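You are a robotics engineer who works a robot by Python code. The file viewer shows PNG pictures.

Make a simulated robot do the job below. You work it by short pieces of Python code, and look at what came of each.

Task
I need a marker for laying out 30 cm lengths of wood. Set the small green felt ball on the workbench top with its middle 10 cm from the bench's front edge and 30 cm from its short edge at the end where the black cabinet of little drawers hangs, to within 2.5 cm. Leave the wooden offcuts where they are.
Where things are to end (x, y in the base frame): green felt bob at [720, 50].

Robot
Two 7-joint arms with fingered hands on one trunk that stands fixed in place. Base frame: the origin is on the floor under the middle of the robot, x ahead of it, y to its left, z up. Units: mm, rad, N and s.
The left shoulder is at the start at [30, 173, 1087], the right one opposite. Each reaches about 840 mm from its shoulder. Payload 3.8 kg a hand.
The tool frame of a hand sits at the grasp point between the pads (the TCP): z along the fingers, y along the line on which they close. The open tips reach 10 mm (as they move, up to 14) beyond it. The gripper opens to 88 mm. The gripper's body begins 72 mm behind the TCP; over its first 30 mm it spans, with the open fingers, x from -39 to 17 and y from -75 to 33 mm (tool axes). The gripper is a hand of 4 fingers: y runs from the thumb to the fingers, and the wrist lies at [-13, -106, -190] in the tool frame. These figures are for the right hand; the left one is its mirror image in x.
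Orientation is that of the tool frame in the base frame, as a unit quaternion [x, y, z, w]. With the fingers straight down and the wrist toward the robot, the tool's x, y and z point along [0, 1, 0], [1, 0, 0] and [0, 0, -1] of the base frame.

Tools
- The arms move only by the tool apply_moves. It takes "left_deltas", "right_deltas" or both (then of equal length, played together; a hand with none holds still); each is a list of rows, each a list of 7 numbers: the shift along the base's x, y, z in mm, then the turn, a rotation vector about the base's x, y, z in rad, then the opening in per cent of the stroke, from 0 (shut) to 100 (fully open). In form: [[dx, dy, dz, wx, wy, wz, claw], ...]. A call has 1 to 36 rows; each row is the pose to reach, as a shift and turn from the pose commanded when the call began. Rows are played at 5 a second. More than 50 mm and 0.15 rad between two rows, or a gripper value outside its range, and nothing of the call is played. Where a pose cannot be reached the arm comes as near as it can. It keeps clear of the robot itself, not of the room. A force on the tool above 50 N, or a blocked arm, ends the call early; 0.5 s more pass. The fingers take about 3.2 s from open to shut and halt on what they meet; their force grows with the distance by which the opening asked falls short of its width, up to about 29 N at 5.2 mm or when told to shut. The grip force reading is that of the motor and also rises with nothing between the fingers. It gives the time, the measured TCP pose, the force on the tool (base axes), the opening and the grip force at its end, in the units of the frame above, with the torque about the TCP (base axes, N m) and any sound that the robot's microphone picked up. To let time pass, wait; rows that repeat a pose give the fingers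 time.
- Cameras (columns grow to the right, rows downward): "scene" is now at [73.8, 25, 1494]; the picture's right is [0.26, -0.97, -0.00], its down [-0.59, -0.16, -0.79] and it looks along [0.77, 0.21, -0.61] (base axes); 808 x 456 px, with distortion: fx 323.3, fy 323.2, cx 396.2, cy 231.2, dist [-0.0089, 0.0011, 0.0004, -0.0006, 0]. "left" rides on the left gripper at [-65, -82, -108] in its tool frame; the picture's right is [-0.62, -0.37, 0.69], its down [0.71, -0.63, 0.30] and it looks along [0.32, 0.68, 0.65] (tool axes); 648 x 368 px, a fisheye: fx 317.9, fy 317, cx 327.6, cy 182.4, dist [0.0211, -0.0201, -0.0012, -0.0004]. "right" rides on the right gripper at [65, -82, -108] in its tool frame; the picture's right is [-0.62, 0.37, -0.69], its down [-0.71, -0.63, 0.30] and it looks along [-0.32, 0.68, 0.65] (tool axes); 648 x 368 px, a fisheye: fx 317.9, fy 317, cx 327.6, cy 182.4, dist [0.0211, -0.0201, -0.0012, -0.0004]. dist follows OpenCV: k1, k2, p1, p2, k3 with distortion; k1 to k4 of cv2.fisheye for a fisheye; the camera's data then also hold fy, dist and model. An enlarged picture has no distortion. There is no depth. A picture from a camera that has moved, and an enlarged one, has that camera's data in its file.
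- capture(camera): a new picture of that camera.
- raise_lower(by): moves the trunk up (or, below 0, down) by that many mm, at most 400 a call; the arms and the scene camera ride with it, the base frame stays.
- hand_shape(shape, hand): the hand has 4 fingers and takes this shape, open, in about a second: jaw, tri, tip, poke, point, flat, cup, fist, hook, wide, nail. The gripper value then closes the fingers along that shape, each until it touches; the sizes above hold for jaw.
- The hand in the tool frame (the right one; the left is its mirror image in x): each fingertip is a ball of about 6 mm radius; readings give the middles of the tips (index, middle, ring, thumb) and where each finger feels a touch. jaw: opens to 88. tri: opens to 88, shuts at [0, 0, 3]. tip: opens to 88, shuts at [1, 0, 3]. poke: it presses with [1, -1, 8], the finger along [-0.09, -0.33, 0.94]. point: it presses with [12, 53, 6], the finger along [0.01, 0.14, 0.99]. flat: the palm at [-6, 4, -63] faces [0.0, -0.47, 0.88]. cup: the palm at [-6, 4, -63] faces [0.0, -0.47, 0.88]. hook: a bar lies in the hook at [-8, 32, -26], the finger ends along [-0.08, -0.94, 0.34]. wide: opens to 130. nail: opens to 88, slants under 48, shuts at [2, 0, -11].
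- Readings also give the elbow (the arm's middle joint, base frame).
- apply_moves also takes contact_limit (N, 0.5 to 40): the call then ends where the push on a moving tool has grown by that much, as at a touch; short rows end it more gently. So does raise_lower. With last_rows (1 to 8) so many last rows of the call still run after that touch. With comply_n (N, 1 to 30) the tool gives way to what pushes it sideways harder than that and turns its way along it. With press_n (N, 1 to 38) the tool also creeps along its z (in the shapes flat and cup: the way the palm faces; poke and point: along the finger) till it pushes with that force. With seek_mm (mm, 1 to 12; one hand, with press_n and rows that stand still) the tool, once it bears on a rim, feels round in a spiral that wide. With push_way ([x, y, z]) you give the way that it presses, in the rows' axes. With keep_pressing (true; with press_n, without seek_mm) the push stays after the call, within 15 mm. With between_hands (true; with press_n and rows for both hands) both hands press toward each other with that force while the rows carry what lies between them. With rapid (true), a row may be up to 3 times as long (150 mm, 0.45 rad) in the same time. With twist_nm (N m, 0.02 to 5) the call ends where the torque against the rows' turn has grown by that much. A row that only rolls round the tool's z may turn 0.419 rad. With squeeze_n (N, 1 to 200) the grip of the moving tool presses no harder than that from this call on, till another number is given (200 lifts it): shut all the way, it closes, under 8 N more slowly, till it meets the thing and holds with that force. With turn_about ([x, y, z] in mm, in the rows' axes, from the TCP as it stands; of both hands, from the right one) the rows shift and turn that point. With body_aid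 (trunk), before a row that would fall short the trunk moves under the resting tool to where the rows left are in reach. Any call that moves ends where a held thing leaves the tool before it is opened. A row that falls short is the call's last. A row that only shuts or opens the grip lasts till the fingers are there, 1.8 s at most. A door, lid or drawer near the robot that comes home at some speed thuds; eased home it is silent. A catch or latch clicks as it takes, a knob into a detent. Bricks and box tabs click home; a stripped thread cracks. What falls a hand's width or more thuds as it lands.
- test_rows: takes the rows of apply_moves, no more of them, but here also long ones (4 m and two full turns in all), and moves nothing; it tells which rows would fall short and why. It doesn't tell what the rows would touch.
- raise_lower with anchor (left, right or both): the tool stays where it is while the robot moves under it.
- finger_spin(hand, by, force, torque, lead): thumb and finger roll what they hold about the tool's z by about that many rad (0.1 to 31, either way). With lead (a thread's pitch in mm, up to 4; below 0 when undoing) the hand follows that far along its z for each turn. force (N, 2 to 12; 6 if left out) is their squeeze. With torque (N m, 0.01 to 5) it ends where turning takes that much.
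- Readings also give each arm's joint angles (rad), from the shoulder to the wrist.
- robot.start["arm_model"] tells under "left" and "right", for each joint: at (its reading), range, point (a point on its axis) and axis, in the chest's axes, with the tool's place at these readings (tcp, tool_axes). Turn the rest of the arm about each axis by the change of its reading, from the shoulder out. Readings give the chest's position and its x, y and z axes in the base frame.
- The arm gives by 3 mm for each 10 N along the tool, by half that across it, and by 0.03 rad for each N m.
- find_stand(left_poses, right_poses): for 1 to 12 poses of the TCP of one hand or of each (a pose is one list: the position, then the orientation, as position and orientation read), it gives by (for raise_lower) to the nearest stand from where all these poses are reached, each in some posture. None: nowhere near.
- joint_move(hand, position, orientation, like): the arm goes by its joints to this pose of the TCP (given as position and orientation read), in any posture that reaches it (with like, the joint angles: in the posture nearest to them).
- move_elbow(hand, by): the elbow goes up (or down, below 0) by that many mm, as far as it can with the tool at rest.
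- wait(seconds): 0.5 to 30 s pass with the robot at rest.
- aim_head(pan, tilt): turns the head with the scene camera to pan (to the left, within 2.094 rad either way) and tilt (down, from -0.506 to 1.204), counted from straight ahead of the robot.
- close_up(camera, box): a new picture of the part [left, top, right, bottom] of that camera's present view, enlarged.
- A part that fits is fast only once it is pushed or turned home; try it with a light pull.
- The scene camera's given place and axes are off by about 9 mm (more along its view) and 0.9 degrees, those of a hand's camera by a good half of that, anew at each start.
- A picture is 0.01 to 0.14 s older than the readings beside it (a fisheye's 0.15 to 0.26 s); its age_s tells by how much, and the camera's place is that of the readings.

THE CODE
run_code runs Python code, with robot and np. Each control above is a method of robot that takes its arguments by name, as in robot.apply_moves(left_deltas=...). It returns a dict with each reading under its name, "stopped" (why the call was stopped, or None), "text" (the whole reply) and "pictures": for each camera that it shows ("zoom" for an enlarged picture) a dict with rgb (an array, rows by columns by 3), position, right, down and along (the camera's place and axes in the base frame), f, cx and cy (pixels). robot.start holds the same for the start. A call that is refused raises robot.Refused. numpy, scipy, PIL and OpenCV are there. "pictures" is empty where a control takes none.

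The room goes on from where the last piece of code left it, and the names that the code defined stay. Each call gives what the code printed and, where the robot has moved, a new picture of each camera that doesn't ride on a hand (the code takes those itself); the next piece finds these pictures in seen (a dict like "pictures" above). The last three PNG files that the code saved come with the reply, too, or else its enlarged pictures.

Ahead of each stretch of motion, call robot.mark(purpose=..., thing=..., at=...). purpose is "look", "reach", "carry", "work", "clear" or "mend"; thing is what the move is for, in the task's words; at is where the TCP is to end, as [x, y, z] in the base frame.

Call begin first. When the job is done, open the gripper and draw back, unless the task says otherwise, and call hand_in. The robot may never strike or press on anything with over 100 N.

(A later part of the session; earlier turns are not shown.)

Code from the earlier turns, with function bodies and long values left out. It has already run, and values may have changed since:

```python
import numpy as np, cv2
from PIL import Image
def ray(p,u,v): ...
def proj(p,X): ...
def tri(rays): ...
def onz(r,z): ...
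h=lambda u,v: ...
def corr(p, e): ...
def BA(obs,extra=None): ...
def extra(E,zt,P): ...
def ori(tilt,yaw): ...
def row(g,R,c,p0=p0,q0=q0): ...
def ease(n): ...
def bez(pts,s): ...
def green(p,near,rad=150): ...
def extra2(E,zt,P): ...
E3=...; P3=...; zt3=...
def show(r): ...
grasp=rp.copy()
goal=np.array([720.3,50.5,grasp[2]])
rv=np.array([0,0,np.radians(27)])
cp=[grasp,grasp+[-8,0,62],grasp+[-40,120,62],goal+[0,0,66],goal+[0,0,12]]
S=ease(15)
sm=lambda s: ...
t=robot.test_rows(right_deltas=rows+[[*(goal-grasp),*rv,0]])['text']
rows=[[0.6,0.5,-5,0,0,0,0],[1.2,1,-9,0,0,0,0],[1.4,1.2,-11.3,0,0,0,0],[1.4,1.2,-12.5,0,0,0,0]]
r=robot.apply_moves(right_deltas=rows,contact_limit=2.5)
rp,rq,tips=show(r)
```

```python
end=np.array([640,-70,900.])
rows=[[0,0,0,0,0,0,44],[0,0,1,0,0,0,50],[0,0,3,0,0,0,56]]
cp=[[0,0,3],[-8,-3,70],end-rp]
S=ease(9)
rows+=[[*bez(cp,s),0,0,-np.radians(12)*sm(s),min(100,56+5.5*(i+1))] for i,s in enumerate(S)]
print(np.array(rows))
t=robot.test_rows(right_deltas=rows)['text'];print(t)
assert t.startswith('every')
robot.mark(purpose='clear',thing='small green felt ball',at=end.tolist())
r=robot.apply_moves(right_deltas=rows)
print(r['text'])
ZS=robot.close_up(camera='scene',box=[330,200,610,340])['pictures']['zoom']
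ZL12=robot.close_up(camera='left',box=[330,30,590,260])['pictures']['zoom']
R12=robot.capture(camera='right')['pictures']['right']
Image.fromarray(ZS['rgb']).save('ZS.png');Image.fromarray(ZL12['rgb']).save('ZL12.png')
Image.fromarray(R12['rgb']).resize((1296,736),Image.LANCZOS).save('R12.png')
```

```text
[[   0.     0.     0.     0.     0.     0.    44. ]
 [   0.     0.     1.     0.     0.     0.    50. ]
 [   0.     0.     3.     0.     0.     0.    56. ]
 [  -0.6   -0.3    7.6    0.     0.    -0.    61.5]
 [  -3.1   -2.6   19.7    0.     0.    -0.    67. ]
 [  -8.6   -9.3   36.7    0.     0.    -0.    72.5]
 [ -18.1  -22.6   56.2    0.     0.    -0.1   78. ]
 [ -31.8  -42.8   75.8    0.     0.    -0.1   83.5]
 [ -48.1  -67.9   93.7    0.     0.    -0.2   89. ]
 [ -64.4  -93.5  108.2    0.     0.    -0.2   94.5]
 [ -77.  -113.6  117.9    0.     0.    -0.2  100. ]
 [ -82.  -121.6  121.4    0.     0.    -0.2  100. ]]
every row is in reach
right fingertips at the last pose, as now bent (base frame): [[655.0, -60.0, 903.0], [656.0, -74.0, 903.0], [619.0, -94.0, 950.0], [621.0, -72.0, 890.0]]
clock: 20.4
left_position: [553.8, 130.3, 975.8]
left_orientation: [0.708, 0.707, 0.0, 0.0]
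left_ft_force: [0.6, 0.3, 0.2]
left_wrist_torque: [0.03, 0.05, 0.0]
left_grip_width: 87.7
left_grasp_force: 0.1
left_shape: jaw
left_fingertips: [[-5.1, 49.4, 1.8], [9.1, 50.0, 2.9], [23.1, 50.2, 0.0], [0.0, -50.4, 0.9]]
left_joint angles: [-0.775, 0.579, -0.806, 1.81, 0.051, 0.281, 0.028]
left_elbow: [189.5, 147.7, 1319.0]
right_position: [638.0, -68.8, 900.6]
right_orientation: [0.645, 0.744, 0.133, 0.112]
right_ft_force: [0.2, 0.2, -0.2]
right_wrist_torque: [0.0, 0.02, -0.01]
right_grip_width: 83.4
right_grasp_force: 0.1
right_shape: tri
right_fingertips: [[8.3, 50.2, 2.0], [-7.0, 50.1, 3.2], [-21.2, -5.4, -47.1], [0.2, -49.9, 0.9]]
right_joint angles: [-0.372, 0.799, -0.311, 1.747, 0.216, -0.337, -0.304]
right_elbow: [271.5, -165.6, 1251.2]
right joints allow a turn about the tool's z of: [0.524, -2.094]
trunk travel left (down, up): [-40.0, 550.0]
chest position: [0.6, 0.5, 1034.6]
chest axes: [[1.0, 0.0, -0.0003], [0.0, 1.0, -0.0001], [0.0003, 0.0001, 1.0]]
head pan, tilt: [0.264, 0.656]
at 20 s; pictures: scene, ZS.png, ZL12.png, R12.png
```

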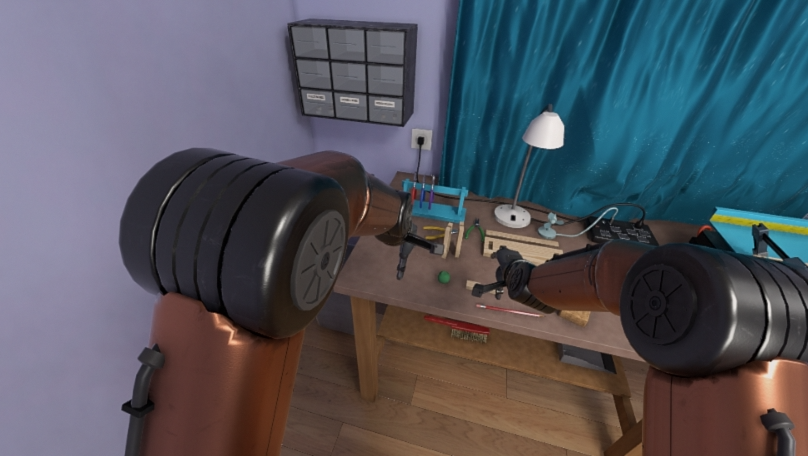

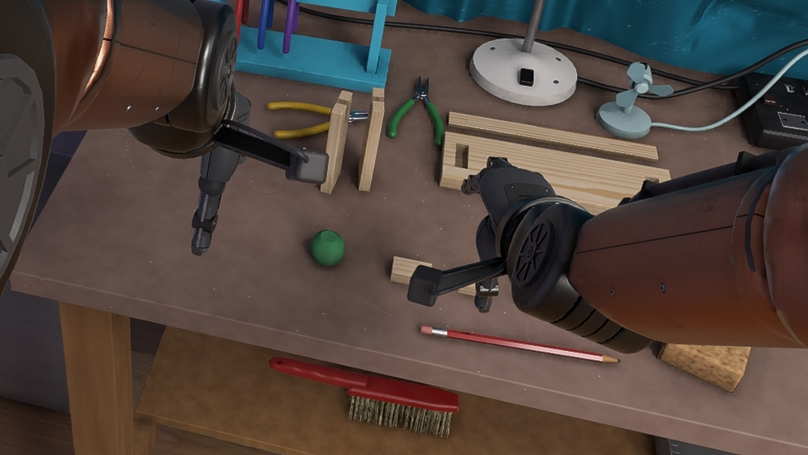

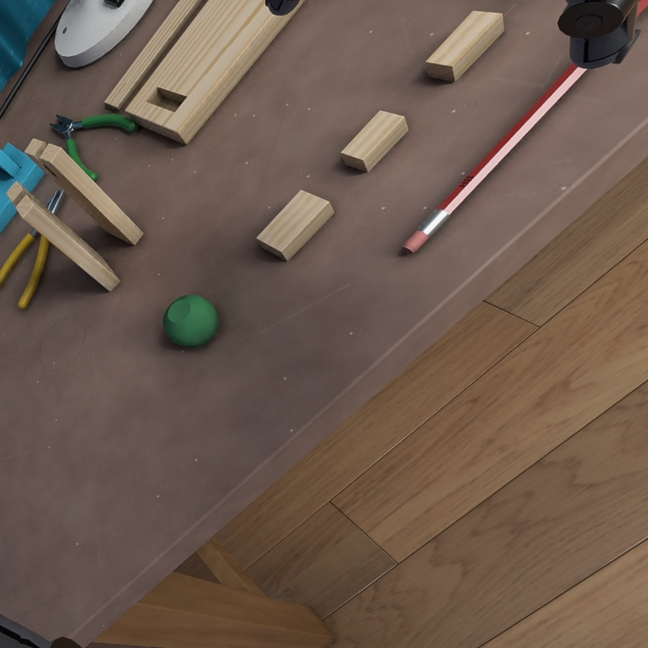

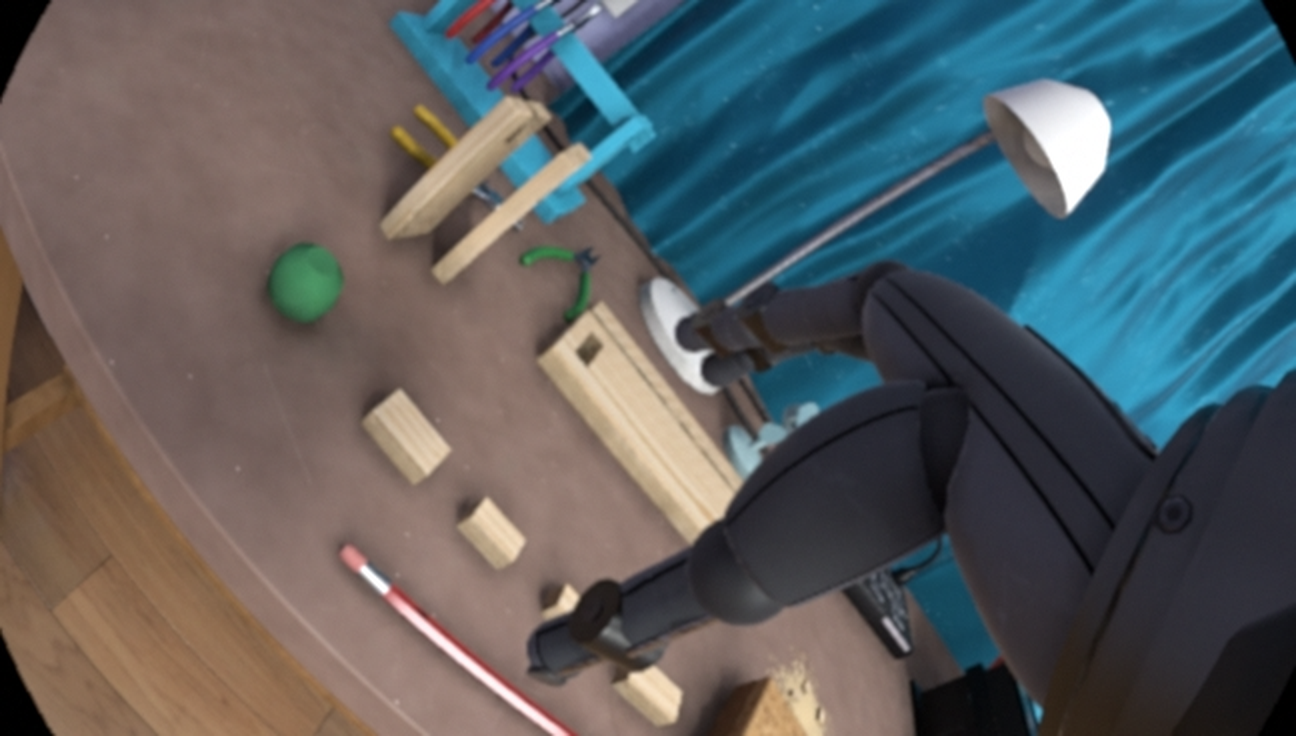

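```python
rs=[ray(corr(ZS,E3['S']),*green(ZS,[327,248],40)[0]),ray(corr(ZL12,E3['L']),*green(ZL12,[191,320],40)[0]),ray(corr(R12,E3['R']),*green(R12,[153,141],30)[0])]
B,e=tri(rs);print('ball',B,e,[onz(x,774) for x in rs])
fr=[onz(ray(corr(ZL12,E3['L']),u,v),zt3) for u,v in((640,122),(400,343),(240,484))]
lf=[onz(ray(corr(ZS,E3['S']),u,v),zt3) for u,v in((85,133),(32,228))]
print('front',fr,'left',lf)
print('from front',B[0]-np.mean([p[0] for p in fr]),'from short edge',np.mean([p[1] for p in lf])-B[1])
for n,c,p,uv in (('o1bl','L',ZL12,(257,238)),('o2bl','L',ZL12,(341,153)),('o3bl','L',ZL12,(426,62)),('o4br','R',R12,h(683,692))):
    print(n,P3[n],onz(ray(corr(p,E3[c]),*uv),P3[n][2]))
```

```text
ball [723.1  52.8 772.7] [0.8, 0.2, 0.6] [array([723. ,  52.8, 774. ]), array([721.8,  52.9, 774. ]), array([720.9,  52.2, 774. ])]
front [array([ 621.9, -134.1,  759.6]), array([619.5,  -4.5, 759.6]), array([620.3, 106.6, 759.6])] left [array([843.5, 351.8, 759.6]), array([683. , 350.8, 759.6])]
from front 102.50356921768173 from short edge 298.50830271100136
o1bl [731.3 -12.8 771.6] [730.3 -12.4 771.6]
o2bl [727.9 -76.9 771.7] [727.3 -76.2 771.7]
o3bl [ 728.2 -136.   770.6] [ 728.1 -136.1  770.6]
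o4br [ 730.4 -231.2  770.6] [ 728.9 -231.3  770.6]
at 20 s; pictures: none, as the robot has not moved
```

Request:
hand_in()

```text
Handed in.
```

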